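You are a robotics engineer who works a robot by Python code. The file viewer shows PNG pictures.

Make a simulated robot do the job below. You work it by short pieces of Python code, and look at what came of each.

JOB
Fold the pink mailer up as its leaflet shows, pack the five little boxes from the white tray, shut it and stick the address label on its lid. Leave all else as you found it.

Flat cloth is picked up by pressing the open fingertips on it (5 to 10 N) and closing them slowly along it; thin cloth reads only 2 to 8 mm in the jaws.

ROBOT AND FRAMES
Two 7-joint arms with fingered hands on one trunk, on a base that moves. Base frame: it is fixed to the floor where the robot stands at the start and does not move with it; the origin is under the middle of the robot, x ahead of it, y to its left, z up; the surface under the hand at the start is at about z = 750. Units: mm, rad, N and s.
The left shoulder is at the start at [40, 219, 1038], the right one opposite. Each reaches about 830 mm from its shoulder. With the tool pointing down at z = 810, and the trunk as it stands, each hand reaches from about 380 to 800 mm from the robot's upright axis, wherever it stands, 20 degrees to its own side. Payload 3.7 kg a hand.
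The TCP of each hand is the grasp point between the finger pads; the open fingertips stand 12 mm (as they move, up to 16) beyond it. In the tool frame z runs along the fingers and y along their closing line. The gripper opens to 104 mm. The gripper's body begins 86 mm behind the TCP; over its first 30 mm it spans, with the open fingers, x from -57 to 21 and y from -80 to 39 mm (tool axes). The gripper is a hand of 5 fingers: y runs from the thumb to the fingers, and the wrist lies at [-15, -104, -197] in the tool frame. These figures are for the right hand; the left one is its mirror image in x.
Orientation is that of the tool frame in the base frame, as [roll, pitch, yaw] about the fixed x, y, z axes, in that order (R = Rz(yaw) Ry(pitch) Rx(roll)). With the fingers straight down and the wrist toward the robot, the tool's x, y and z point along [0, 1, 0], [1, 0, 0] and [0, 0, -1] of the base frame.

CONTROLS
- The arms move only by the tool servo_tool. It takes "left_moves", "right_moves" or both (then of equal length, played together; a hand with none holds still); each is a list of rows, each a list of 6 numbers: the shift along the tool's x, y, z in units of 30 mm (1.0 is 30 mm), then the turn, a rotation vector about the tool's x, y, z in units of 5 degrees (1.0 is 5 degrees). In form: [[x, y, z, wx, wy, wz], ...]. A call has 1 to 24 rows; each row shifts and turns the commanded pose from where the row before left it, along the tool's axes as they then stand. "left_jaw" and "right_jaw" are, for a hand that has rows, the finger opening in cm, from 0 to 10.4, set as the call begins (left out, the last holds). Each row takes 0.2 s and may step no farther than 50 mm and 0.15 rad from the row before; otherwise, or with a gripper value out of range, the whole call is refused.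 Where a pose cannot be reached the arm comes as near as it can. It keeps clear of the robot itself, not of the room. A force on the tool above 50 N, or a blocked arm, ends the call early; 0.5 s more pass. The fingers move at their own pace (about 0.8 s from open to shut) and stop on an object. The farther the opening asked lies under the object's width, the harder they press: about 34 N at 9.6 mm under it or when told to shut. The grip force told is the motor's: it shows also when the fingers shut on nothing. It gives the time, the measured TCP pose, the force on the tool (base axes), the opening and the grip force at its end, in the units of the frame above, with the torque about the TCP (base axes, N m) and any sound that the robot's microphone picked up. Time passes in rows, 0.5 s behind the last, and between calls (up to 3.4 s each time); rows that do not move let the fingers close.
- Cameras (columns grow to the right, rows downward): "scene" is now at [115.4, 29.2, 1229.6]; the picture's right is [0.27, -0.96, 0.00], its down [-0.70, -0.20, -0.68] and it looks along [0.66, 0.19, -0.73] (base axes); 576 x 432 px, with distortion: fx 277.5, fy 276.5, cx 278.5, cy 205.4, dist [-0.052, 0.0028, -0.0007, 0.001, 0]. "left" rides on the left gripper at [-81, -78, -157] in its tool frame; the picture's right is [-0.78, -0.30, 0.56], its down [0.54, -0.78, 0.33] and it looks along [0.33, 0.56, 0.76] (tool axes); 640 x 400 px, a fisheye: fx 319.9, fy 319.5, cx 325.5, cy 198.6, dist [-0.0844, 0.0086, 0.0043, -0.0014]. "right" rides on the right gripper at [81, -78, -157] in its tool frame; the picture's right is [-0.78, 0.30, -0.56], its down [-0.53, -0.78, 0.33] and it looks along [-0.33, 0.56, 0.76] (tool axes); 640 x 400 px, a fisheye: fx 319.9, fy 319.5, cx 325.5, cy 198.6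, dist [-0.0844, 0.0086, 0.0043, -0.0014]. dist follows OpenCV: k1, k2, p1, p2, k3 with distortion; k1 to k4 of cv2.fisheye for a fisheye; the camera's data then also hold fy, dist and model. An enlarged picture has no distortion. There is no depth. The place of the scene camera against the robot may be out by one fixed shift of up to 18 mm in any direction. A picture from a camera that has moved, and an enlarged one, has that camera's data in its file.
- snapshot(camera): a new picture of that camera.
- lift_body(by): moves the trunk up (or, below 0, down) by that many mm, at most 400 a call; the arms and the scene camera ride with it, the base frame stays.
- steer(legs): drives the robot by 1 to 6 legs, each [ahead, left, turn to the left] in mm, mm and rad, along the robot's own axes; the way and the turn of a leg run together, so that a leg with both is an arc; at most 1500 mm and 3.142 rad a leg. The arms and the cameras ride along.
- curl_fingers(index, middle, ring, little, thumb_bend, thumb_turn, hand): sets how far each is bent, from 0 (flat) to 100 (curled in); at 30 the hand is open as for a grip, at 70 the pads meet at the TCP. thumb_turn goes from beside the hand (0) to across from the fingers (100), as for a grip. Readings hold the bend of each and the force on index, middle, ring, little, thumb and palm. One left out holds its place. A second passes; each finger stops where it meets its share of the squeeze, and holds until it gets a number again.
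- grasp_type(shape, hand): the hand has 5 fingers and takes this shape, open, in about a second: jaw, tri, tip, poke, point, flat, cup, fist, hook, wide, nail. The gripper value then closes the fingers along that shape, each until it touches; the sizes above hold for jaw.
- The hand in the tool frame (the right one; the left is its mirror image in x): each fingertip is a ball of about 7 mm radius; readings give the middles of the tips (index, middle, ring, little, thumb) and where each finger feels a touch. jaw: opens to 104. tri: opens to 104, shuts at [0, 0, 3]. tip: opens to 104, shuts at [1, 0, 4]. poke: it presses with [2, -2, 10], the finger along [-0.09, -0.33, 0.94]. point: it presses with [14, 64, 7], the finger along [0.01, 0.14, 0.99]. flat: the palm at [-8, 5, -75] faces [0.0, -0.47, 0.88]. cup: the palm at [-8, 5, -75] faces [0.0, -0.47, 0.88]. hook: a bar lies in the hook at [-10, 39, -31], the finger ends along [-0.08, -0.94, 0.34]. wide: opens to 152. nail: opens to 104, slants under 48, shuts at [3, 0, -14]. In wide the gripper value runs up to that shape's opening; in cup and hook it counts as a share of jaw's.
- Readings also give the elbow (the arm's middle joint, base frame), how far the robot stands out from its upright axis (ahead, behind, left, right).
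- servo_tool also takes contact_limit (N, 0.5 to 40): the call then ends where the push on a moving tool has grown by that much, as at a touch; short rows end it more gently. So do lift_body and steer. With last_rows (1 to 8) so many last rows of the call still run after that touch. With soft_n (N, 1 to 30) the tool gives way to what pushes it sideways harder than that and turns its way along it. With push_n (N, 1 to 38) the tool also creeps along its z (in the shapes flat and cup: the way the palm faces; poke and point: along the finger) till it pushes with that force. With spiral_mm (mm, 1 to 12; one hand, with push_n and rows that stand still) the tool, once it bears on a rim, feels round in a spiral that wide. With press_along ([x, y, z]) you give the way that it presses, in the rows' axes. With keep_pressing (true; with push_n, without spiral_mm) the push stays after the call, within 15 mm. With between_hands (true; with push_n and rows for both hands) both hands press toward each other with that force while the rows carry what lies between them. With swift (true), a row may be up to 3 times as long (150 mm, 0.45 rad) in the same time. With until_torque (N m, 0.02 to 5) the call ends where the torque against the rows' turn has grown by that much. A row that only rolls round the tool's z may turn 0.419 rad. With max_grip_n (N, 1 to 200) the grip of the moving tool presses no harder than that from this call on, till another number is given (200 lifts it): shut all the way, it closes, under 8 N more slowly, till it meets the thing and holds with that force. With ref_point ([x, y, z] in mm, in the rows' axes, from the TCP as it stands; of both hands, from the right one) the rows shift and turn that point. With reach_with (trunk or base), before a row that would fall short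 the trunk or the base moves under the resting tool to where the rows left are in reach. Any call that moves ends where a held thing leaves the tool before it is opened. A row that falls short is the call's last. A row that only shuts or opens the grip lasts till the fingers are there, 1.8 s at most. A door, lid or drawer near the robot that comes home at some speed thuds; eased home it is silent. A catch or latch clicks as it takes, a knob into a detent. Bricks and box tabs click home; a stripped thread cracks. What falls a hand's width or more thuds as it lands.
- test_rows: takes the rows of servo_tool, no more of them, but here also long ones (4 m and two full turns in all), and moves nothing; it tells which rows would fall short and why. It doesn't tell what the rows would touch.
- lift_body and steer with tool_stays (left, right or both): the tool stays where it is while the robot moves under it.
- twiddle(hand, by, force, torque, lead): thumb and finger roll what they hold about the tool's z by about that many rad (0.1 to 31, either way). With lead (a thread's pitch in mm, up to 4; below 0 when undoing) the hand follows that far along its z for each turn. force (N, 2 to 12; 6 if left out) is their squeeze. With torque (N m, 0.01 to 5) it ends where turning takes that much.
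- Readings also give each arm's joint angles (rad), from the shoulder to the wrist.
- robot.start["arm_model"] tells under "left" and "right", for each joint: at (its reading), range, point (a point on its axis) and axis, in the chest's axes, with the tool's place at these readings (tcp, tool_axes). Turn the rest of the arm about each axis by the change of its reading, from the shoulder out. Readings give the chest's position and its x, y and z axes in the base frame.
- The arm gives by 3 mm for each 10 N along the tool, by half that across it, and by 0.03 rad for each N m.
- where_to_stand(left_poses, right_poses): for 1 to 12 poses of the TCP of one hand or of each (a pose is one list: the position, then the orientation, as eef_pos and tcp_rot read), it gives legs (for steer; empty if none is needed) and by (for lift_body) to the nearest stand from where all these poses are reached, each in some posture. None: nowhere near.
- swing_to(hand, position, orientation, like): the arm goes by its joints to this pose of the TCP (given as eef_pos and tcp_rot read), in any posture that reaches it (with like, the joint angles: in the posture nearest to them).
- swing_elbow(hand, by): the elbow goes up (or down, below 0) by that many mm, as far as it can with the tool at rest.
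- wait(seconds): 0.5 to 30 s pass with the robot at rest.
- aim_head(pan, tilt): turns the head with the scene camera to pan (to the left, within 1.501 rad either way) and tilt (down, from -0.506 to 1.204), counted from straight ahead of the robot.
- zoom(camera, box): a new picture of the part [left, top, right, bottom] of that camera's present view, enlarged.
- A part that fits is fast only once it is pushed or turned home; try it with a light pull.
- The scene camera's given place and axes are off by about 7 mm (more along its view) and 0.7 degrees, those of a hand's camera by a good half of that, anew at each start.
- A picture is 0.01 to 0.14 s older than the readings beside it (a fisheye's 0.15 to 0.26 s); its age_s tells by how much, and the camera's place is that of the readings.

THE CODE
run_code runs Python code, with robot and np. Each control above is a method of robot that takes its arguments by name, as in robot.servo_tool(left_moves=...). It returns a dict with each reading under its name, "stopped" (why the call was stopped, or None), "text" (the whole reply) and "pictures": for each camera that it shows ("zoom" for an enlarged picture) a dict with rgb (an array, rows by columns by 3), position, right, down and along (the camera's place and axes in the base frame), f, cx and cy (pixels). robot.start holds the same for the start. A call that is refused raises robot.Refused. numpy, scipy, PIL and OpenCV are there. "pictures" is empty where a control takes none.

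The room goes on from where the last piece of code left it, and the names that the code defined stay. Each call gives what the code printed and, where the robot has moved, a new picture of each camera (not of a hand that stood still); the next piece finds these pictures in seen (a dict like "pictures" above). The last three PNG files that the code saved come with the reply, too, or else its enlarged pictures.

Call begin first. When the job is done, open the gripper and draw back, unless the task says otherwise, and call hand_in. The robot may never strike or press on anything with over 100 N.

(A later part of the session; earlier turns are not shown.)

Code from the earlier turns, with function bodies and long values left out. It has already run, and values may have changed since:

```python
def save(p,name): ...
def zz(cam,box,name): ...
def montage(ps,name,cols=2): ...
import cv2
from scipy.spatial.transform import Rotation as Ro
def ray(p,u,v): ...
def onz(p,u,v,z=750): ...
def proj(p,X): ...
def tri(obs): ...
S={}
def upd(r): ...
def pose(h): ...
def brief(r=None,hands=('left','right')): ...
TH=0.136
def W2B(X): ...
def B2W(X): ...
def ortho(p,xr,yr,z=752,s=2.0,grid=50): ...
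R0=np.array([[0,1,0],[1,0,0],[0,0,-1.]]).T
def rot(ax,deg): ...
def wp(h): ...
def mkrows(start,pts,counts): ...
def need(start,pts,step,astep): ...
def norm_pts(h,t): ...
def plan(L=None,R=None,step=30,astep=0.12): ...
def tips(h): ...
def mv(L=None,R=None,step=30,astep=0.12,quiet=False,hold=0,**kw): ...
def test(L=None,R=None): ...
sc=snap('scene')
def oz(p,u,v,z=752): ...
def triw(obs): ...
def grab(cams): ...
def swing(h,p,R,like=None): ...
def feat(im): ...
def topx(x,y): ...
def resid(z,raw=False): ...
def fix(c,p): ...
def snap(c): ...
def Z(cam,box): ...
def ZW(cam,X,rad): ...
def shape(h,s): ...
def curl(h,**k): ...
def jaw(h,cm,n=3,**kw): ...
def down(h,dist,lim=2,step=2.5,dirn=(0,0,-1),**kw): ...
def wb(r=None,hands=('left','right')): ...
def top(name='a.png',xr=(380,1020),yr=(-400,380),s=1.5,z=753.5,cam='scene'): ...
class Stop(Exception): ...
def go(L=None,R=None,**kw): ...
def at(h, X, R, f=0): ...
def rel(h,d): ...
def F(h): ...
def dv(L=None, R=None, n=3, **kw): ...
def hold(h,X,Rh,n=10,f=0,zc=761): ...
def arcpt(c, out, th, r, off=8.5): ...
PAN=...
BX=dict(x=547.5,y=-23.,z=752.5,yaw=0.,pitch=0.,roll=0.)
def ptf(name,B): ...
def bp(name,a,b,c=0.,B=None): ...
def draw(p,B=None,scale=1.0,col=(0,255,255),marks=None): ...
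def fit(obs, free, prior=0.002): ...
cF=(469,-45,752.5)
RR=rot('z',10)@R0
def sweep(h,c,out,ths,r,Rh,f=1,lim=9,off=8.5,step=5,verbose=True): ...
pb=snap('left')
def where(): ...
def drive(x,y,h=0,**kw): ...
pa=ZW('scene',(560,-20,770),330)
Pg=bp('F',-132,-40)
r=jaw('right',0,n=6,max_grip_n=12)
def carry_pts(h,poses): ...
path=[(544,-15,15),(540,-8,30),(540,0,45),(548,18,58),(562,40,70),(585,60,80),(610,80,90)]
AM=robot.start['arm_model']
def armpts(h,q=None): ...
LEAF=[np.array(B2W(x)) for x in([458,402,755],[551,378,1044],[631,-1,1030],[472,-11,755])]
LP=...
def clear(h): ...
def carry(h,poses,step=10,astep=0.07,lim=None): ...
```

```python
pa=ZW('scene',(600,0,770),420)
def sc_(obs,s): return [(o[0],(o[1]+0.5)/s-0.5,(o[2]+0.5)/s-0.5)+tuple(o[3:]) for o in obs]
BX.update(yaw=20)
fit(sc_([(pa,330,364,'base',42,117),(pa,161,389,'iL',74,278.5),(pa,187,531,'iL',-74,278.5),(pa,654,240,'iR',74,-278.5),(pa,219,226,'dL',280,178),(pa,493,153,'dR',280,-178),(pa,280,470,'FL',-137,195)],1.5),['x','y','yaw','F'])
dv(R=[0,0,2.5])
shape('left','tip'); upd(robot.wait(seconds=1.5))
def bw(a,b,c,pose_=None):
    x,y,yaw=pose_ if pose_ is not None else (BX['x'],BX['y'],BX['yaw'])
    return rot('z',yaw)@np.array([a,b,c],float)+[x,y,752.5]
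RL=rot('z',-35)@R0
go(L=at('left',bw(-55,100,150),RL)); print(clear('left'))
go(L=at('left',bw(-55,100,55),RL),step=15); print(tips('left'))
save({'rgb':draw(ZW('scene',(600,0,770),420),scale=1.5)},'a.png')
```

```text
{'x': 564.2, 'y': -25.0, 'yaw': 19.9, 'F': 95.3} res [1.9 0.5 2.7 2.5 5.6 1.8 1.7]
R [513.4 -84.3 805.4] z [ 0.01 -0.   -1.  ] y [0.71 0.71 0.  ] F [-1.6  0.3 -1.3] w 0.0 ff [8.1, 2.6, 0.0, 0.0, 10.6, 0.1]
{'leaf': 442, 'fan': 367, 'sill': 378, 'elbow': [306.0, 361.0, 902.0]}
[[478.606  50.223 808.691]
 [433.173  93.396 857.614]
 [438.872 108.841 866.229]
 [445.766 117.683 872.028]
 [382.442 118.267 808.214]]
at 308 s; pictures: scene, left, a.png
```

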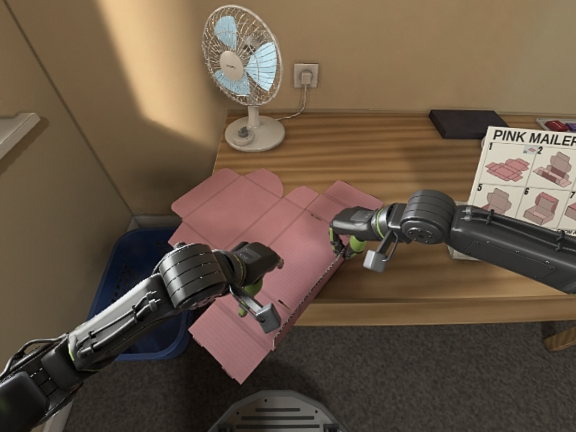

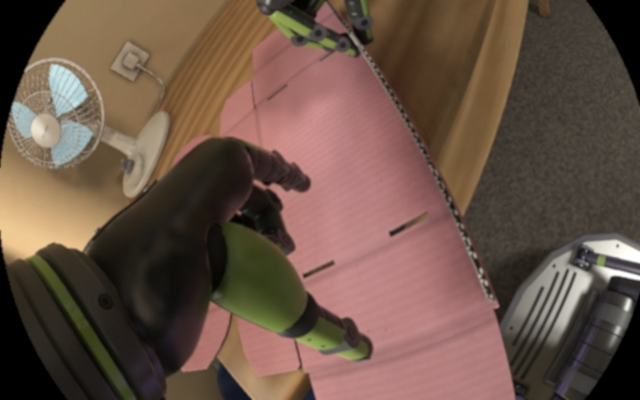

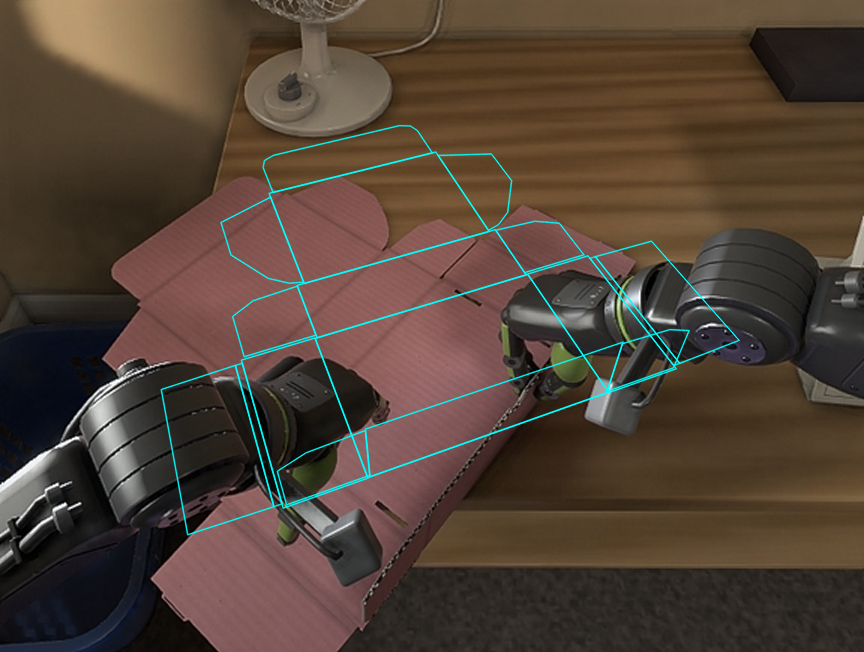

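```python
go(L=rel('left',[0,0,120])); go(L=((500,380,980),rot('z',-30)@R0))
pa=ZW('scene',(600,0,770),420); BX.update(yaw=55,x=525,y=5,F=92)
save({'rgb':draw(pa,scale=1.5)},'a.png')
```

```text
at 316 s; pictures: scene, left, a.png
```

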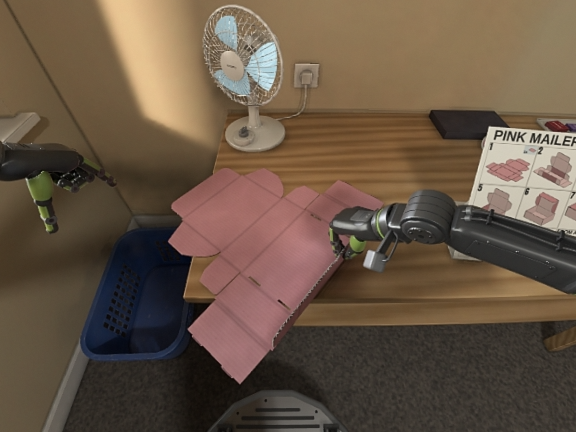

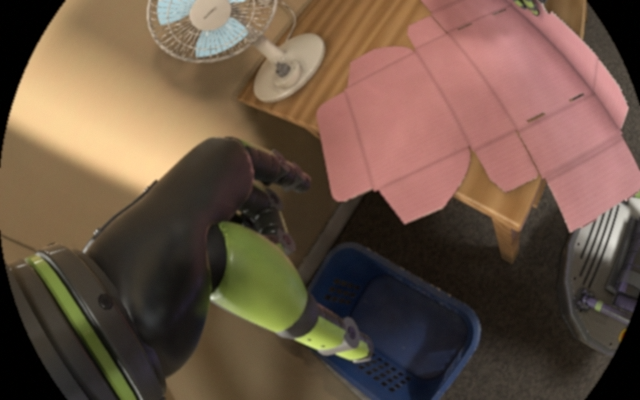

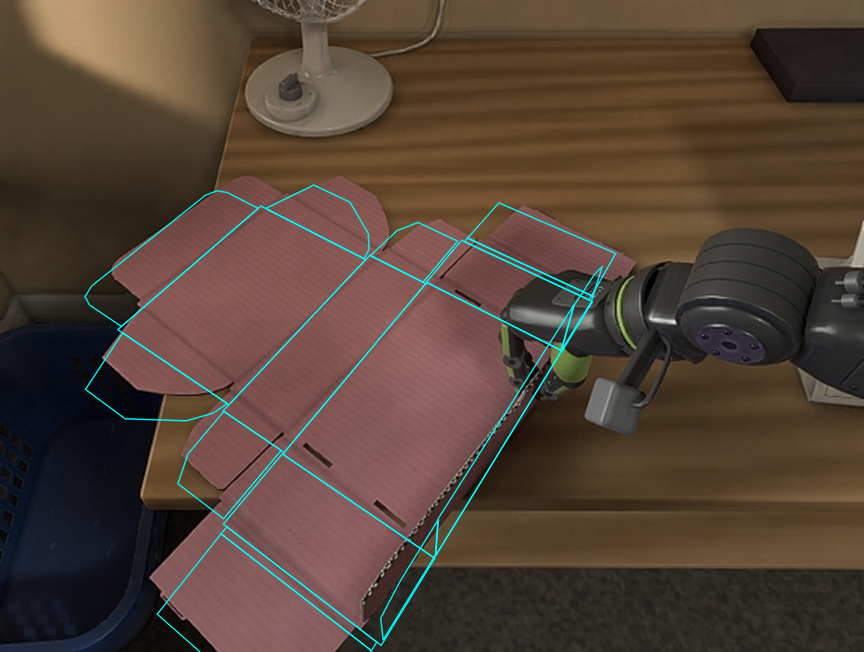

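```python
from scipy.optimize import minimize
def classes(rgb):
    im=cv2.GaussianBlur(rgb,(0,0),0.8).astype(np.float32)+1; R_,G_,B_=im[...,0],im[...,1],im[...,2]
    sat=(R_-G_)/R_; yb=(G_-B_)/R_
    pink=(sat>0.2)&(yb<0.11)&(R_>35); wood=(sat>0.12)&(yb>0.16)&(R_>40)
    return pink,wood
def sil(p,B,shape_):
    m=np.zeros(shape_,np.uint8); Rm=np.array([p['right'],p['down'],p['along']])
    for n,(par,o,d,ol) in PAN.items():
        Rr,t=ptf(n,B); Q=W2B(np.array([[a,b,0.] for a,b in ol])@Rr.T+t); c=(Q-p['position'])@Rm.T
        if c[:,2].min()<20: continue
        uv=c[:,:2]/c[:,2:]*p['f']+[p['cx'],p['cy']]
        cv2.fillPoly(m,[(uv*16).astype(np.int32)],255,cv2.LINE_8,4)
    return m>0
def afit(pics,free,scale=6):
    cl=[classes(p['rgb']) for p in pics]; x0=np.array([BX[k] for k in free])
    def f(x):
        B=dict(BX); B.update(zip(free,x)); c=0
        for p,(pk,wd) in zip(pics,cl):
            m=sil(p,B,pk.shape); c+=np.count_nonzero(pk&~m)+np.count_nonzero(wd&m)
        return c+0.01*np.sum((x-x0)**2)
    x=x0
    for sc in(scale,scale/3):
        s=minimize(f,x,method='Nelder-Mead',options=dict(initial_simplex=np.vstack([x,x+np.eye(len(x))*sc]),xatol=0.1,fatol=1,maxfev=250*len(x))); x=s.x
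    BX.update({k:float(v) for k,v in zip(free,x)}); print({k:round(BX[k],1) for k in free},'cost',int(s.fun))
afit([pa],['x','y','yaw'])
path=[(548,10,62),(565,35,72),(588,60,82),(610,80,90)]
pts=carry_pts('right',path); test(R=pts)
for pt,ps_ in zip(pts,path):
    go(R=(pt[0]*[1,1,0]+[0,0,807],pt[1]),step=8,astep=0.05); c=clear('right'); print(np.round(F('right'),1),c)
    if min(c['leaf'],c['fan'])<35: raise Stop('near')
BX.update(x=610,y=80,yaw=90)
pa=ZW('scene',(600,120,770),420); afit([pa],['x','y','yaw'])
save({'rgb':draw(pa,scale=1.5)},'a.png')
```

```text
{'x': 530.9, 'y': 1.6, 'yaw': 49.6} cost 644
every row is in reach
right fingertips at the last pose, as now bent (base frame): [[539.0, 778.0, 802.0], [557.0, 782.0, 804.0], [574.0, 774.0, 872.0], [586.0, 774.0, 877.0], [549.0, 766.0, 803.0]]
[-0.2  0.   0.4] {'leaf': 146, 'fan': 314, 'sill': 835, 'elbow': [305.0, -389.0, 1035.0]}
[ 0.7 -0.2  0. ] {'leaf': 133, 'fan': 271, 'sill': 805, 'elbow': [339.0, -355.0, 1029.0]}
[0.5 0.8 0.2] {'leaf': 135, 'fan': 225, 'sill': 775, 'elbow': [375.0, -305.0, 1029.0]}
[ 0.  -0.4  0.3] {'leaf': 156, 'fan': 187, 'sill': 748, 'elbow': [401.0, -246.0, 1032.0]}
{'x': 617.2, 'y': 83.3, 'yaw': 85.3} cost 735
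at 325 s; pictures: scene, right, a.png
```

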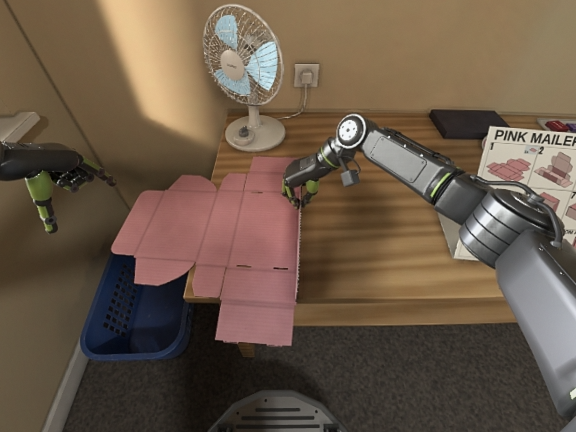

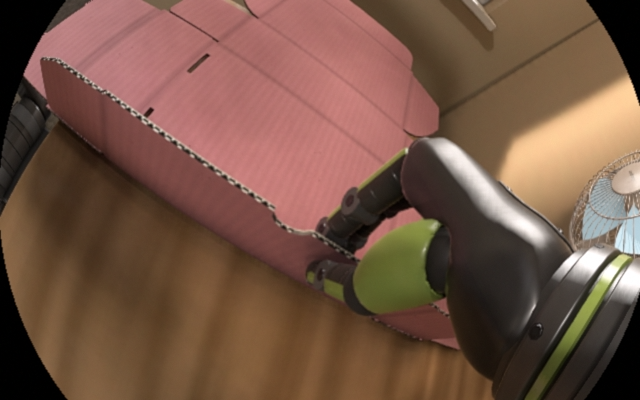

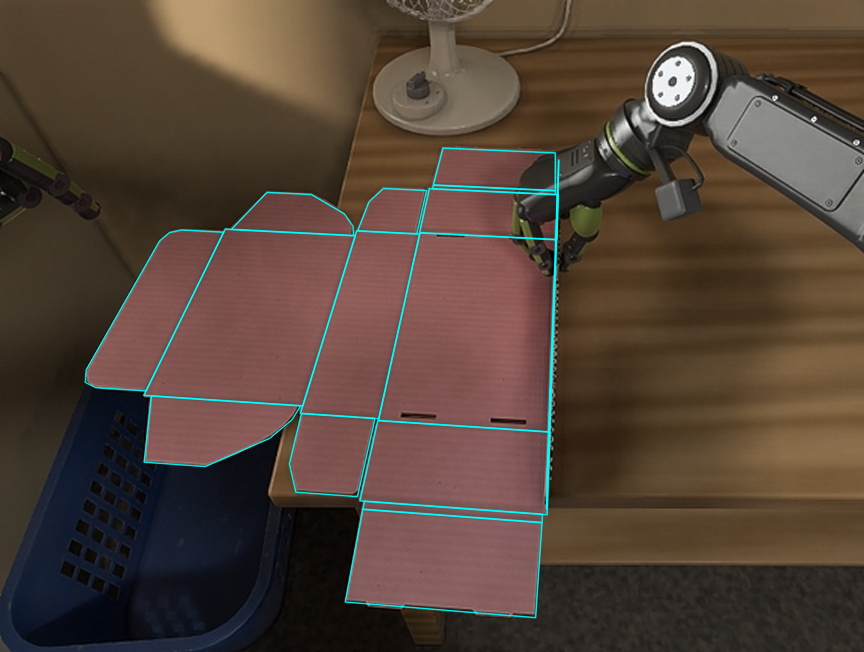

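```python
pt=carry_pts('right',[(583,80,90)])[0]
go(R=(pt[0]*[1,1,0]+[0,0,806.5],pt[1]),step=6,astep=0.04,hold=3)
jaw('right',4.0,n=4); go(R=rel('right',[0,0,100]),step=20)
go(L=((520,340,980),rot('z',-40)@R0),R=((560,-140,930),rot('z',60)@R0))
shape('right','point'); shape('left','flat')
drive(70,200)
upd(robot.aim_head(pan=0,tilt=0.85))
BX.update(x=583,y=80,yaw=90)
pa=ZW('scene',(580,150,770),400); afit([pa],['x','y','yaw'])
save({'rgb':draw(pa,scale=1.5)},'a.png'); print(clear('left'),clear('right'))
```

```text
robot [ 73.61  201.581   0.004] [556.0, 360.0, 568.0, 553.0]
{'x': 590.6, 'y': 83.1, 'yaw': 84.1} cost 973
{'leaf': 833, 'fan': 393, 'sill': 49, 'elbow': [236.0, 691.0, 1026.0]} {'leaf': 232, 'fan': 257, 'sill': 754, 'elbow': [292.0, -278.0, 1091.0]}
at 340 s; pictures: scene, right, left, a.png
```

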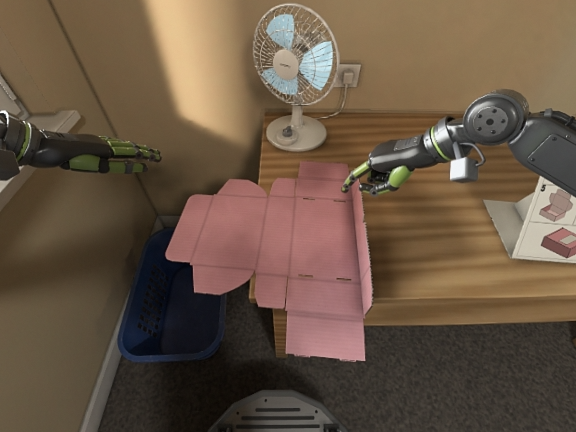

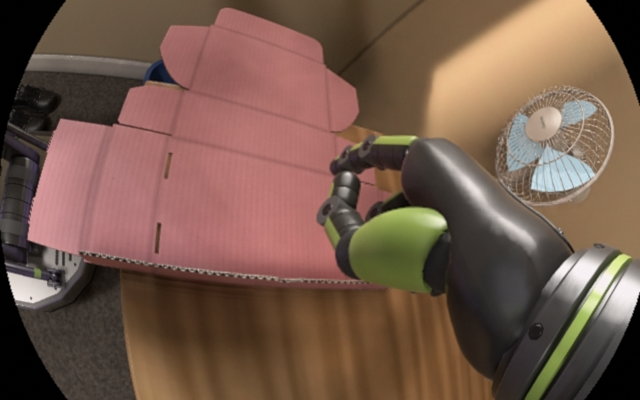

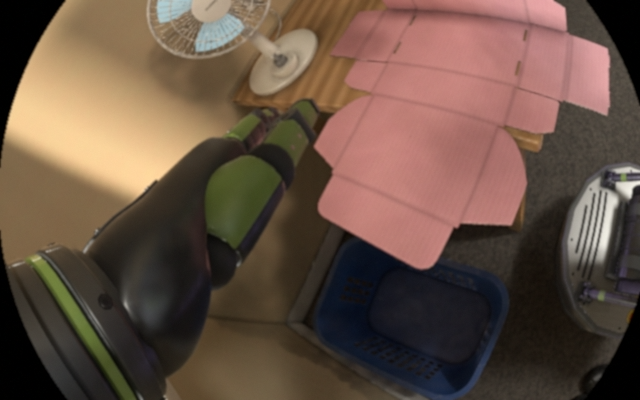

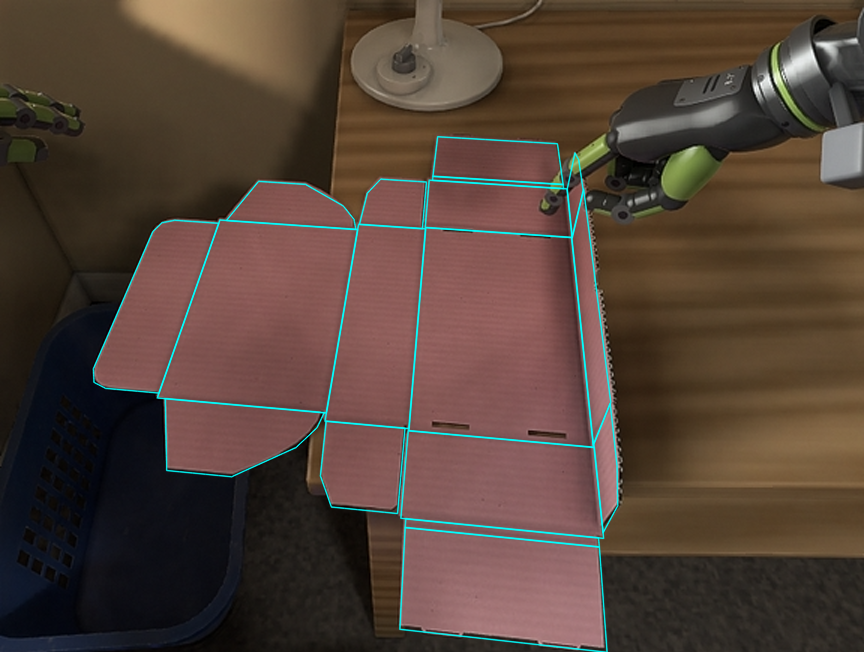

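```python
s2=snap('scene')
print(triw([(fix('scene',sc),37,102),(s2,79,115)]))
YW=BX['yaw']
RL=rot('z',-85)@rot('y',-10)@R0
print(S['left_fingertips'])
pts=[at('left',bw(410,20,120),RL,1),at('left',bw(410,20,-16),RL,1),at('left',bw(360,20,-16),RL,1)]
print(pts[1][0]); test(L=pts)
RR=rot('z',YW-5)@rot('y',3)@R0
test(R=at('right',bw(45,20,10),RR))
```

```text
(array([992.232, 844.201, 866.178]), [2.0, 2.0])
[[-12.0, 95.2, -25.1], [11.1, 105.5, -20.1], [31.9, 98.0, -24.6], [55.4, 74.8, -36.3], [-39.4, 55.6, -47.2]]
[593.322 591.978 698.385]
left hand would fall short: row 2 (row 2: joint 4 at its end (1 is at the shoulder); short by 47.0 mm and 0.0 rad; another posture of the arm reaches the last pose; with reach_with the robot looks for a place from which the rows are in reach)
left fingertips at the last pose, as now bent (base frame): [[422.0, 1213.0, 740.0], [447.0, 1207.0, 736.0], [466.0, 1220.0, 739.0], [482.0, 1250.0, 747.0], [385.0, 1249.0, 754.0]]
every row is in reach
right fingertips at the last pose, as now bent (base frame): [[456.0, 893.0, 763.0], [476.0, 825.0, 823.0], [491.0, 822.0, 830.0], [503.0, 822.0, 834.0], [450.0, 863.0, 791.0]]
at 340 s; pictures: scene
```

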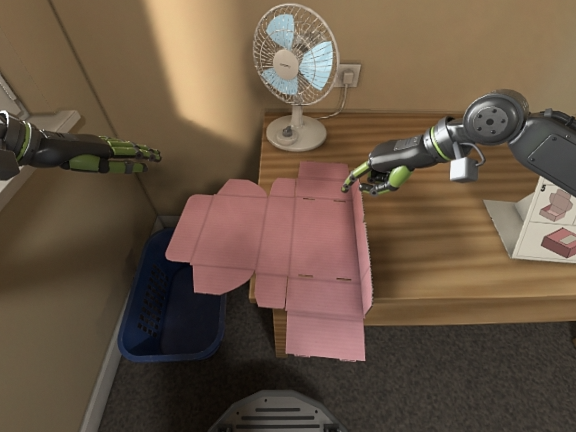

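```python
def clear(h):
    P=armpts(h); p,R=wp(h); sg=1 if h=='right' else -1
    segs=[(P[1],P[3],60),(P[3],P[5],55),(P[5],p+R@[-15*sg,0,-90],50),(p+R@[81*sg,-78,-157],p+R@[80*sg,-78,-157],28)]
    dl=df=dw=1e9
    for a,b,rad in segs:
        Q=np.array([a+(b-a)*t for t in np.linspace(0,1,12)])
        dl=min(dl,np.linalg.norm(Q[:,None]-LP[None],axis=2).min()-rad)
        df=min(df,np.linalg.norm(Q-[1000,145,1014],axis=1).min()-rad-145)
        dw=min(dw,835-Q[:,1].max()-rad)
    return dict(leaf=int(dl),fan=int(df),sill=int(dw),elbow=np.round(P[3]).tolist())
upd(robot.lift_body(by=-55)); print(S['chest position'],S['stands out'])
go(R=at('right',bw(45,20,110),RR),step=20)
hold('right',bw(45,20,0),RR,n=12)
RL=rot('z',-72)@rot('y',-8)@R0
pts=[at('left',bw(405,20,120),RL,1),at('left',bw(405,20,-16),RL,1),at('left',bw(360,20,-16),RL,1)]
test(L=pts); print(clear('left'),clear('right'))
```

```text
[-49.1, 894.8, 1081.5] [556.0, 389.0, 567.0, 554.0]
STOP: stopped in row 10 (right hand): the force on the tool changed by as much as was asked; the commanded pose now 
R [576.4  67.3 760.9] z [-0.01 -0.05 -1.  ] y [ 0.19  0.98 -0.05] F [-0.2 -0.7  0.8] w 95.9 ff [1.2, 0.0, 0.0, 0.0, 0.1, 0.1]
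R [576.4  66.5 760.5] z [-0.01 -0.03 -1.  ] y [ 0.19  0.98 -0.03] F [-1.4 -4.6 12.2] w 0.0 ff [11.0, 0.0, 0.0, 0.0, 0.1, 0.0]
tip [575.471 131.013 758.72 ]
every row is in reach
left fingertips at the last pose, as now bent (base frame): [[422.0, 1206.0, 740.0], [447.0, 1206.0, 735.0], [462.0, 1223.0, 739.0], [472.0, 1255.0, 748.0], [378.0, 1232.0, 756.0]]
{'leaf': 825, 'fan': 390, 'sill': 85, 'elbow': [235.0, 689.0, 971.0]} {'leaf': 212, 'fan': 251, 'sill': 719, 'elbow': [341.0, -216.0, 979.0]}
at 348 s; pictures: scene, right, left
```

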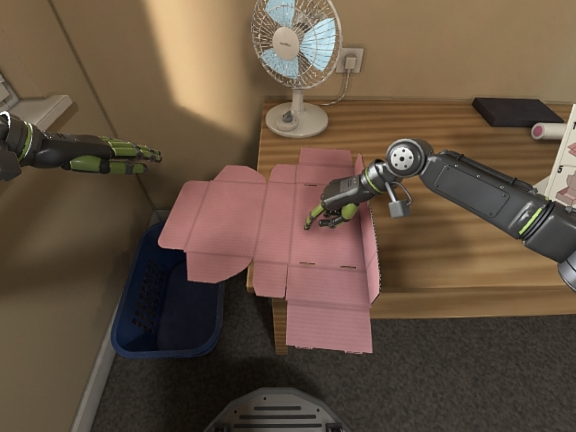

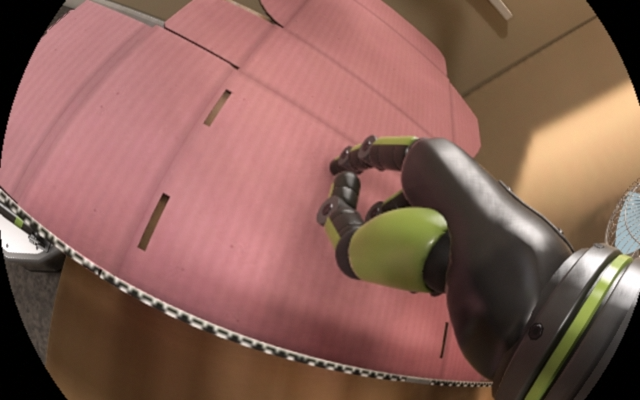

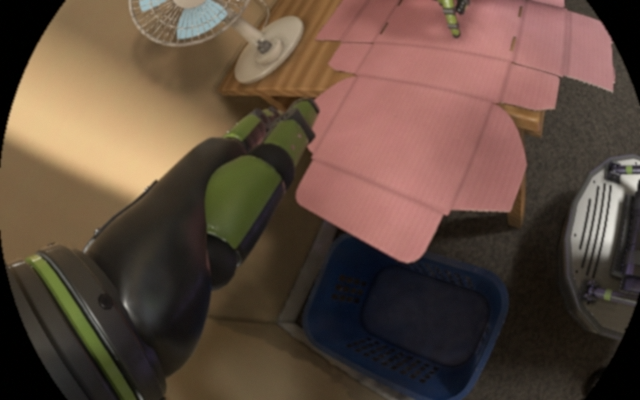

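```python
go(L=pts[0],step=20); print(clear('left'))
go(L=pts[1],step=20); print(clear('left'))
for a,c in [(358,-16),(352,30),(338,80),(315,115),(260,92)]:
    r=mv(L=at('left',bw(a,20,c),RL,1),step=6,contact_limit=5,quiet=True); print(a,c,np.round(F('left'),1),S['left_finger forces'],np.round(F('right'),1))
    if r['stopped']: break
BX.update(B=25,lid=15,tuck=5)
pa=ZW('scene',(580,230,850),330)
montage([draw(pa,scale=1.5),draw(snap('right'),scale=1.5)],'a.png')
```

```text
{'leaf': 865, 'fan': 428, 'sill': 71, 'elbow': [261.0, 666.0, 950.0]}
{'leaf': 865, 'fan': 460, 'sill': 72, 'elbow': [258.0, 639.0, 907.0]}
STOP: stopped in row 8 (left hand): the force on the tool changed by as much as was asked; the commanded pose now li
L [566.9 548.2 702.7] z [ 0.04 -0.13 -0.99] y [ 0.31 -0.94  0.14] F [-0.3 -0.9 -0.9] w 0.1 ff [0.1, 0.0, 0.1, 0.0, 0.1, 0.1]
358 -16 [-0.3 -0.9 -0.9] [0.1, 0.0, 0.1, 0.0, 0.1, 0.1] [-2.1 -3.7 12.6]
at 355 s; pictures: scene, left, a.png
```

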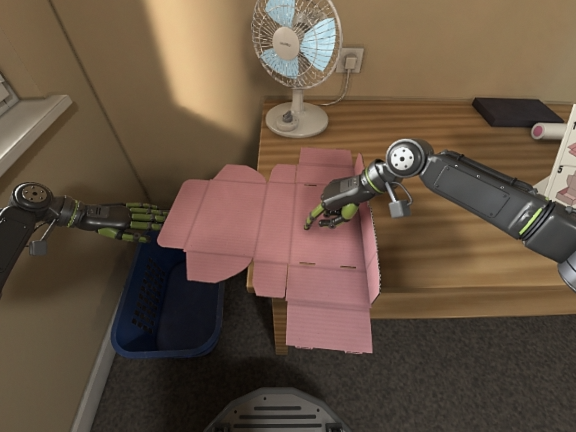

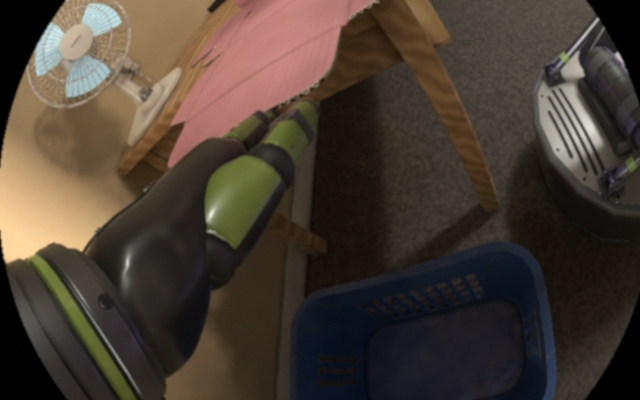

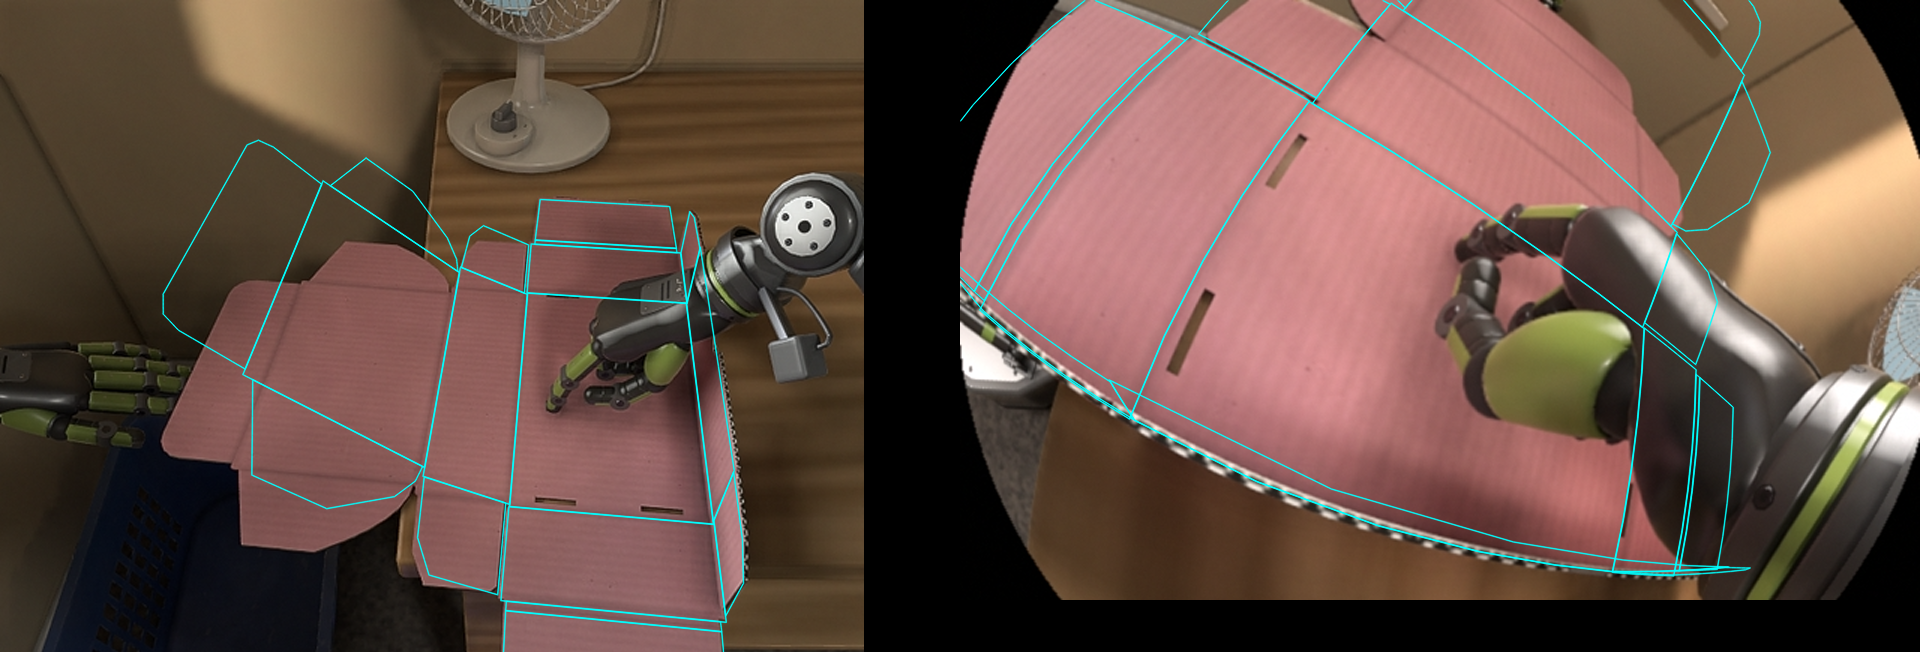

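```python
print(tips('left'))
a1=Z('left',[200,50,360,170]); a2=ZW('scene',tips('left')[1],70)
go(L=rel('left',[0,30,0]),step=10)
pa=ZW('scene',(580,230,800),330); pl=ZW('left',bw(330,0,0),200); BX.update(B=0,lid=-4,tuck=0)
afit([pa],['x','y','yaw','lid'])
montage([a1,a2,draw(pa),draw(pl)],'a.png')
```

```text
[[584.15  456.514 741.157]
 [608.838 454.681 737.417]
 [626.301 469.18  740.758]
 [640.997 499.877 749.068]
 [544.516 489.94  757.265]]
{'x': 591.0, 'y': 83.4, 'yaw': 84.1, 'lid': 0.9} cost 1490
at 356 s; pictures: scene, right, left, a.png
```

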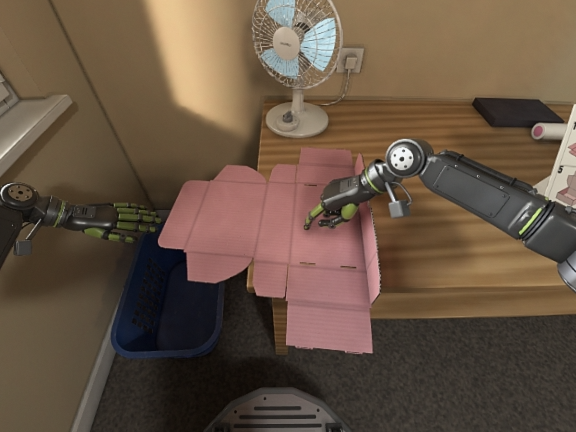

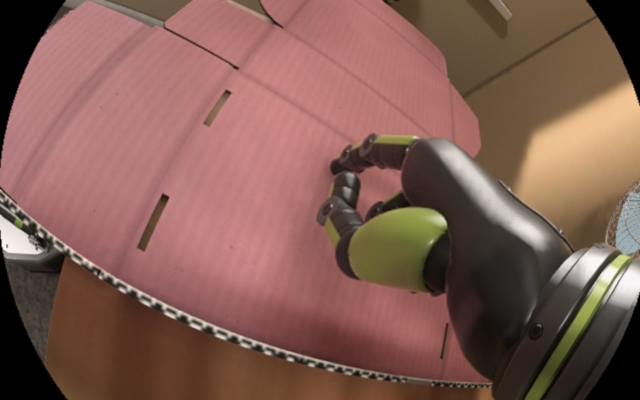

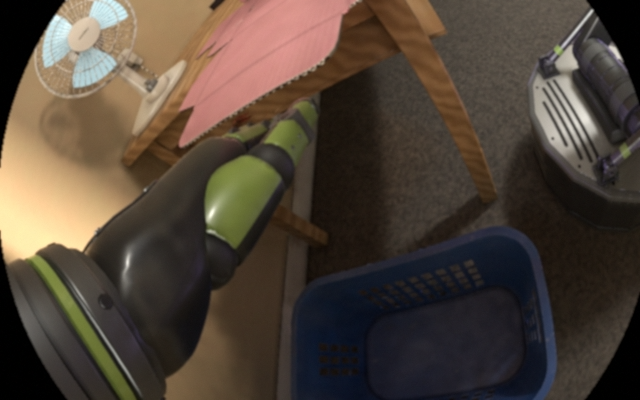

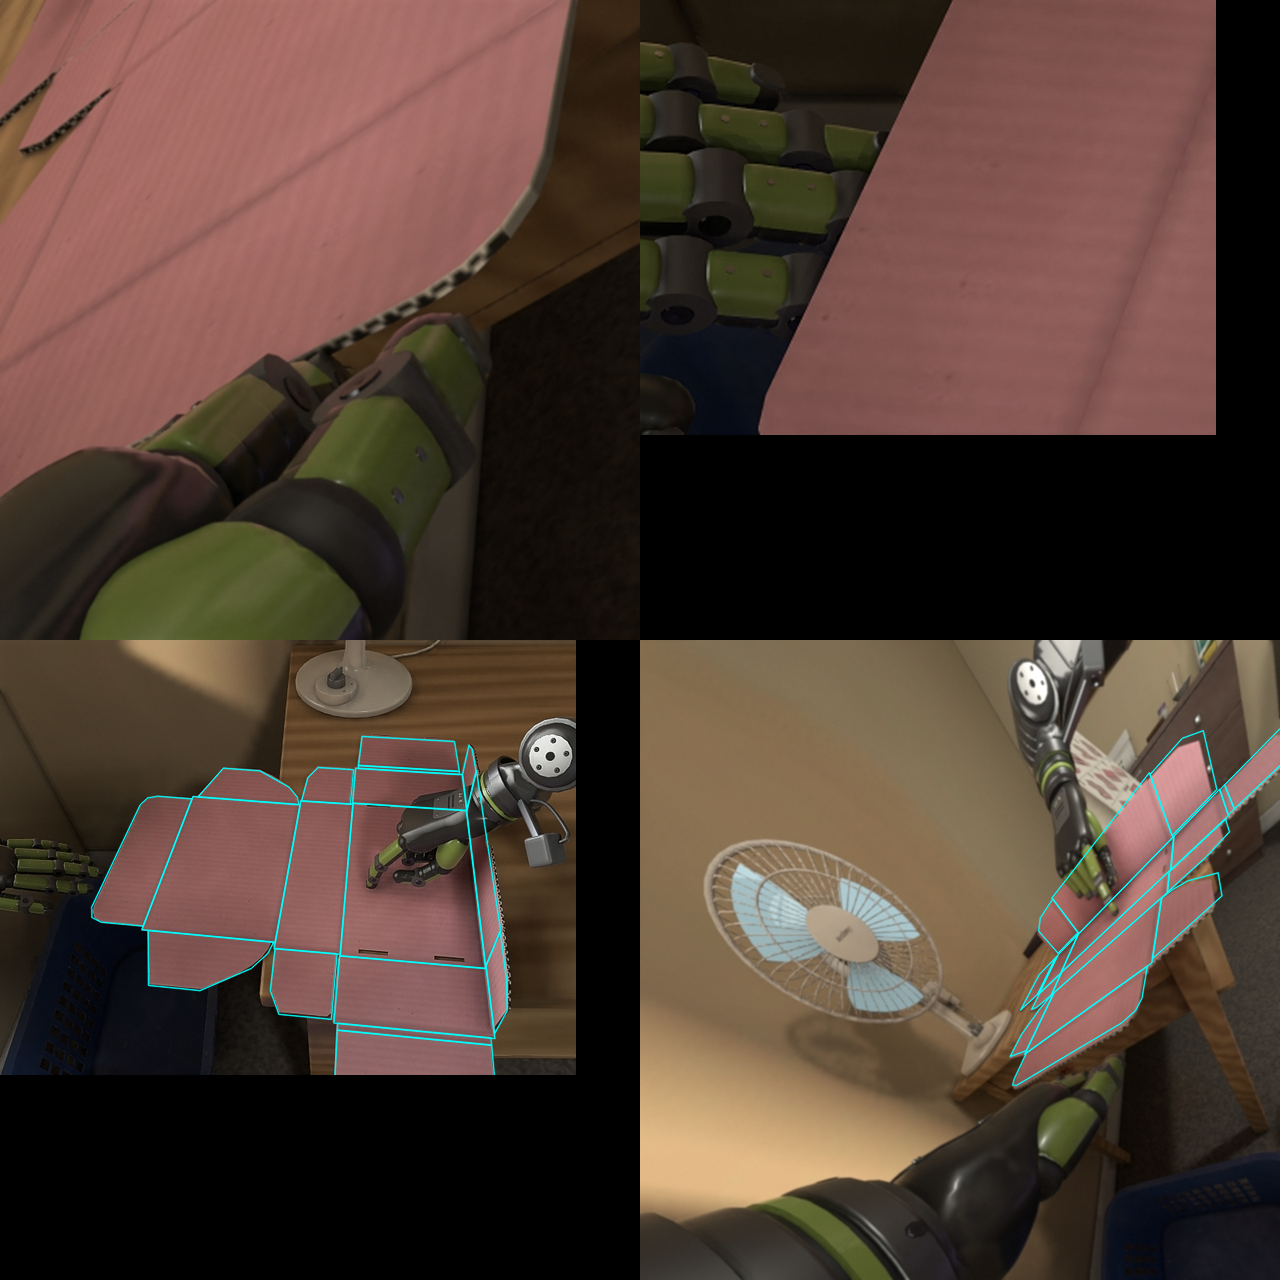

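```python
go(L=at('left',bw(395,20,-34),RL,1),step=10)
for a,c in [(350,-34),(350,20),(342,70),(322,115),(296,150),(250,125)]:
    r=mv(L=at('left',bw(a,20,c),RL,1),step=6,contact_limit=6,quiet=True); print(a,c,np.round(F('left'),1),S['left_finger forces'],np.round(F('right'),1))
    if r['stopped']: break
BX.update(B=25,lid=15,tuck=5)
pa=ZW('scene',(580,230,850),330)
montage([draw(pa,scale=1.5),draw(snap('right'),scale=1.5)],'a.png')
```

```text
350 -34 [-0.2  0.1  0.6] [0.0, 0.0, 0.1, 0.0, 0.0, 0.1] [-0.4 -3.  12.6]
350 20 [ 0.4  1.  -0.5] [0.1, 1.0, 0.1, 0.1, 0.1, 0.1] [-1.5 -2.6 12.7]
342 70 [ 0.3  1.7 -0.9] [0.0, 0.9, 0.1, 0.0, 0.0, 0.0] [-1.5 -2.  12.2]
322 115 [ 0.9  1.3 -0.5] [0.1, 1.2, 0.1, 0.1, 0.1, 0.0] [-1.2 -2.6 12.8]
296 150 [-0.1 -0.2 -1.4] [0.0, 1.0, 0.0, 0.0, 0.0, 0.0] [-1.3 -3.3 12.3]
250 125 [ 0.8  0.7 -1.3] [1.5, 0.1, 0.1, 0.1, 0.0, 0.0] [-1.8 -2.  12.1]
at 371 s; pictures: scene, left, a.png
```

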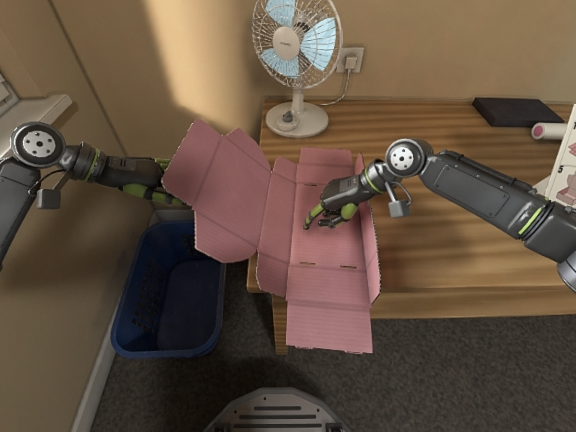

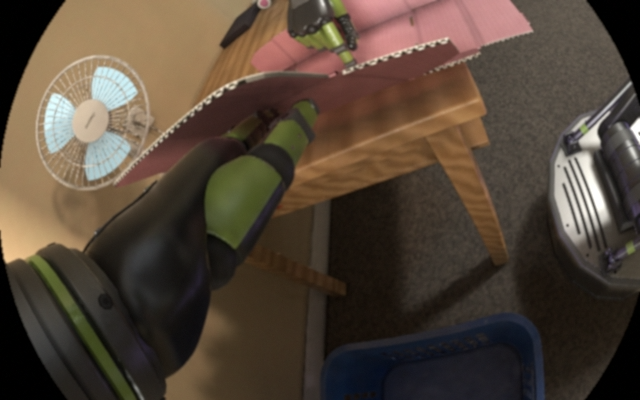

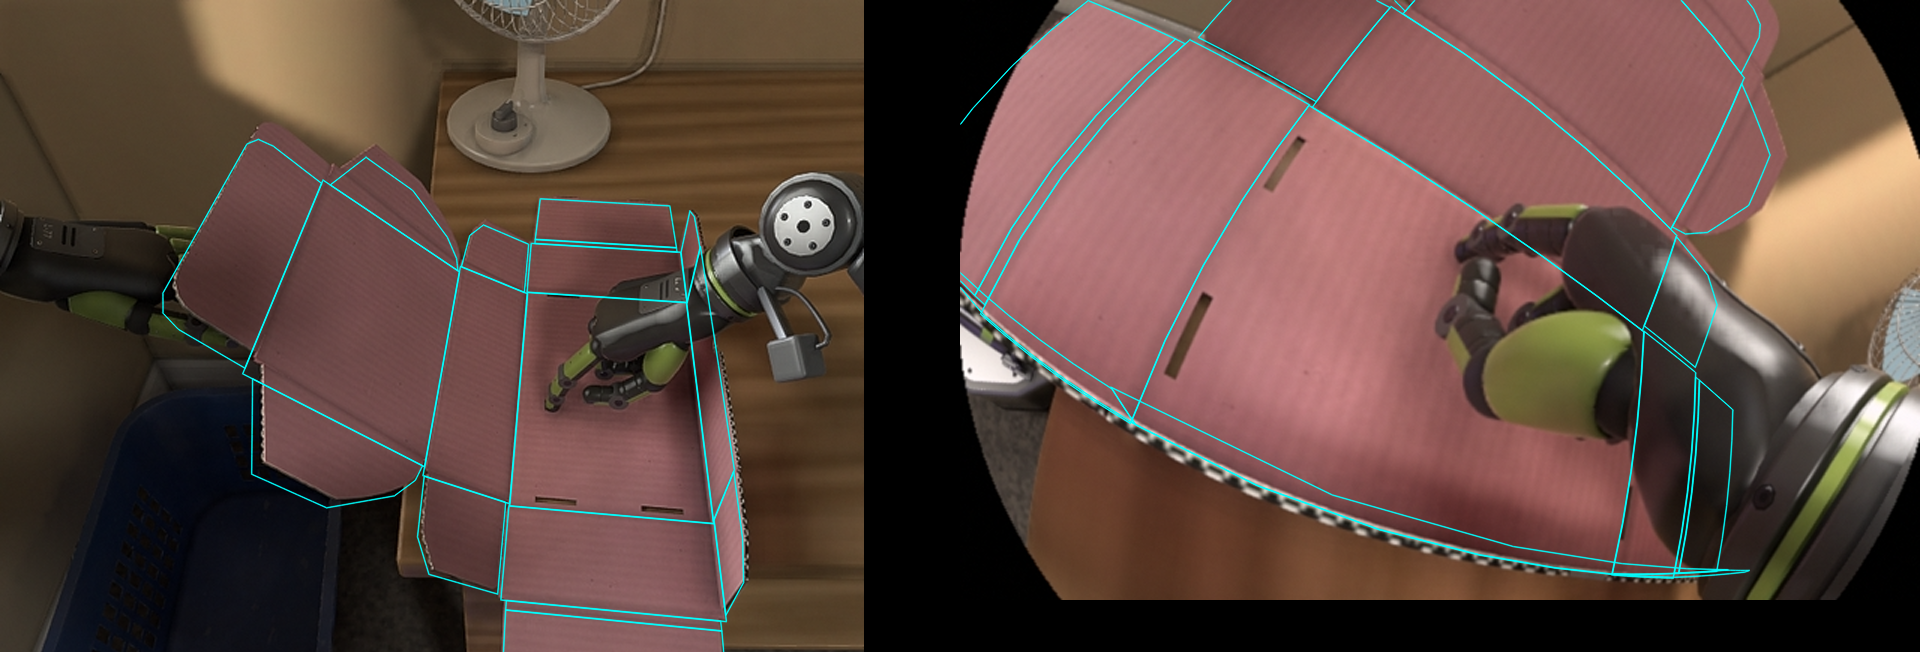

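```python
for a,c in [(200,92),(160,62)]:
    r=mv(L=at('left',bw(a,20,c),RL,1),step=6,contact_limit=7,quiet=True); print(a,c,np.round(F('left'),1),S['left_finger forces'],np.round(F('right'),1))
    if r['stopped']: raise Stop
RL2=rot('z',-85)@R0
cB=bw(79.5,20,0); oB=rot('z',BX['yaw'])@[1,0,0]
sweep('left',cB,oB,[48,60,75,88,98],60,RL2)
BX.update(B=95,lid=3,tuck=0)
pa=ZW('scene',(580,150,880),330)
montage([draw(pa,scale=1.5),draw(snap('right'),scale=1.5)],'a.png')
```

```text
200 92 [ 0.6  2.2 -1.2] [1.8, 0.4, 0.1, 0.0, 0.0, 0.1] [-0.8 -3.6 11.3]
160 62 [-0.1  2.6 -0.1] [2.5, 0.0, 0.0, 0.0, 0.1, 0.1] [-0.3 -1.7 12.3]
48 [581.5 212.4 788.4] F [ 0.8  3.1 -1.4] [1.8, 1.5, 0.1, 0.0, 0.1, 0.0] other [-0.8 -1.9 12.4]
60 [582.8 203.4 797.4] F [-1.2  2.9 -4. ] [2.1, 2.9, 0.0, 0.0, 0.0, 0.0] other [-1.3 -1.5 13.2]
75 [584.3 183.5 813.2] F [-0.7  3.8 -2.8] [0.1, 4.2, 0.0, 0.0, 0.1, 0.0] other [-0.9 -1.6 11.9]
88 [582.1 174.9 814.8] F [ 1.8  3.5 -0.9] [0.1, 3.8, 0.1, 0.0, 0.1, 0.0] other [-1.5 -1.2 11.2]
98 [579.4 164.9 815.8] F [2.1 3.5 0.9] [0.0, 3.4, 0.0, 0.1, 0.0, 0.1] other [-0.2 -0.5 11.4]
at 384 s; pictures: scene, right, left, a.png
```

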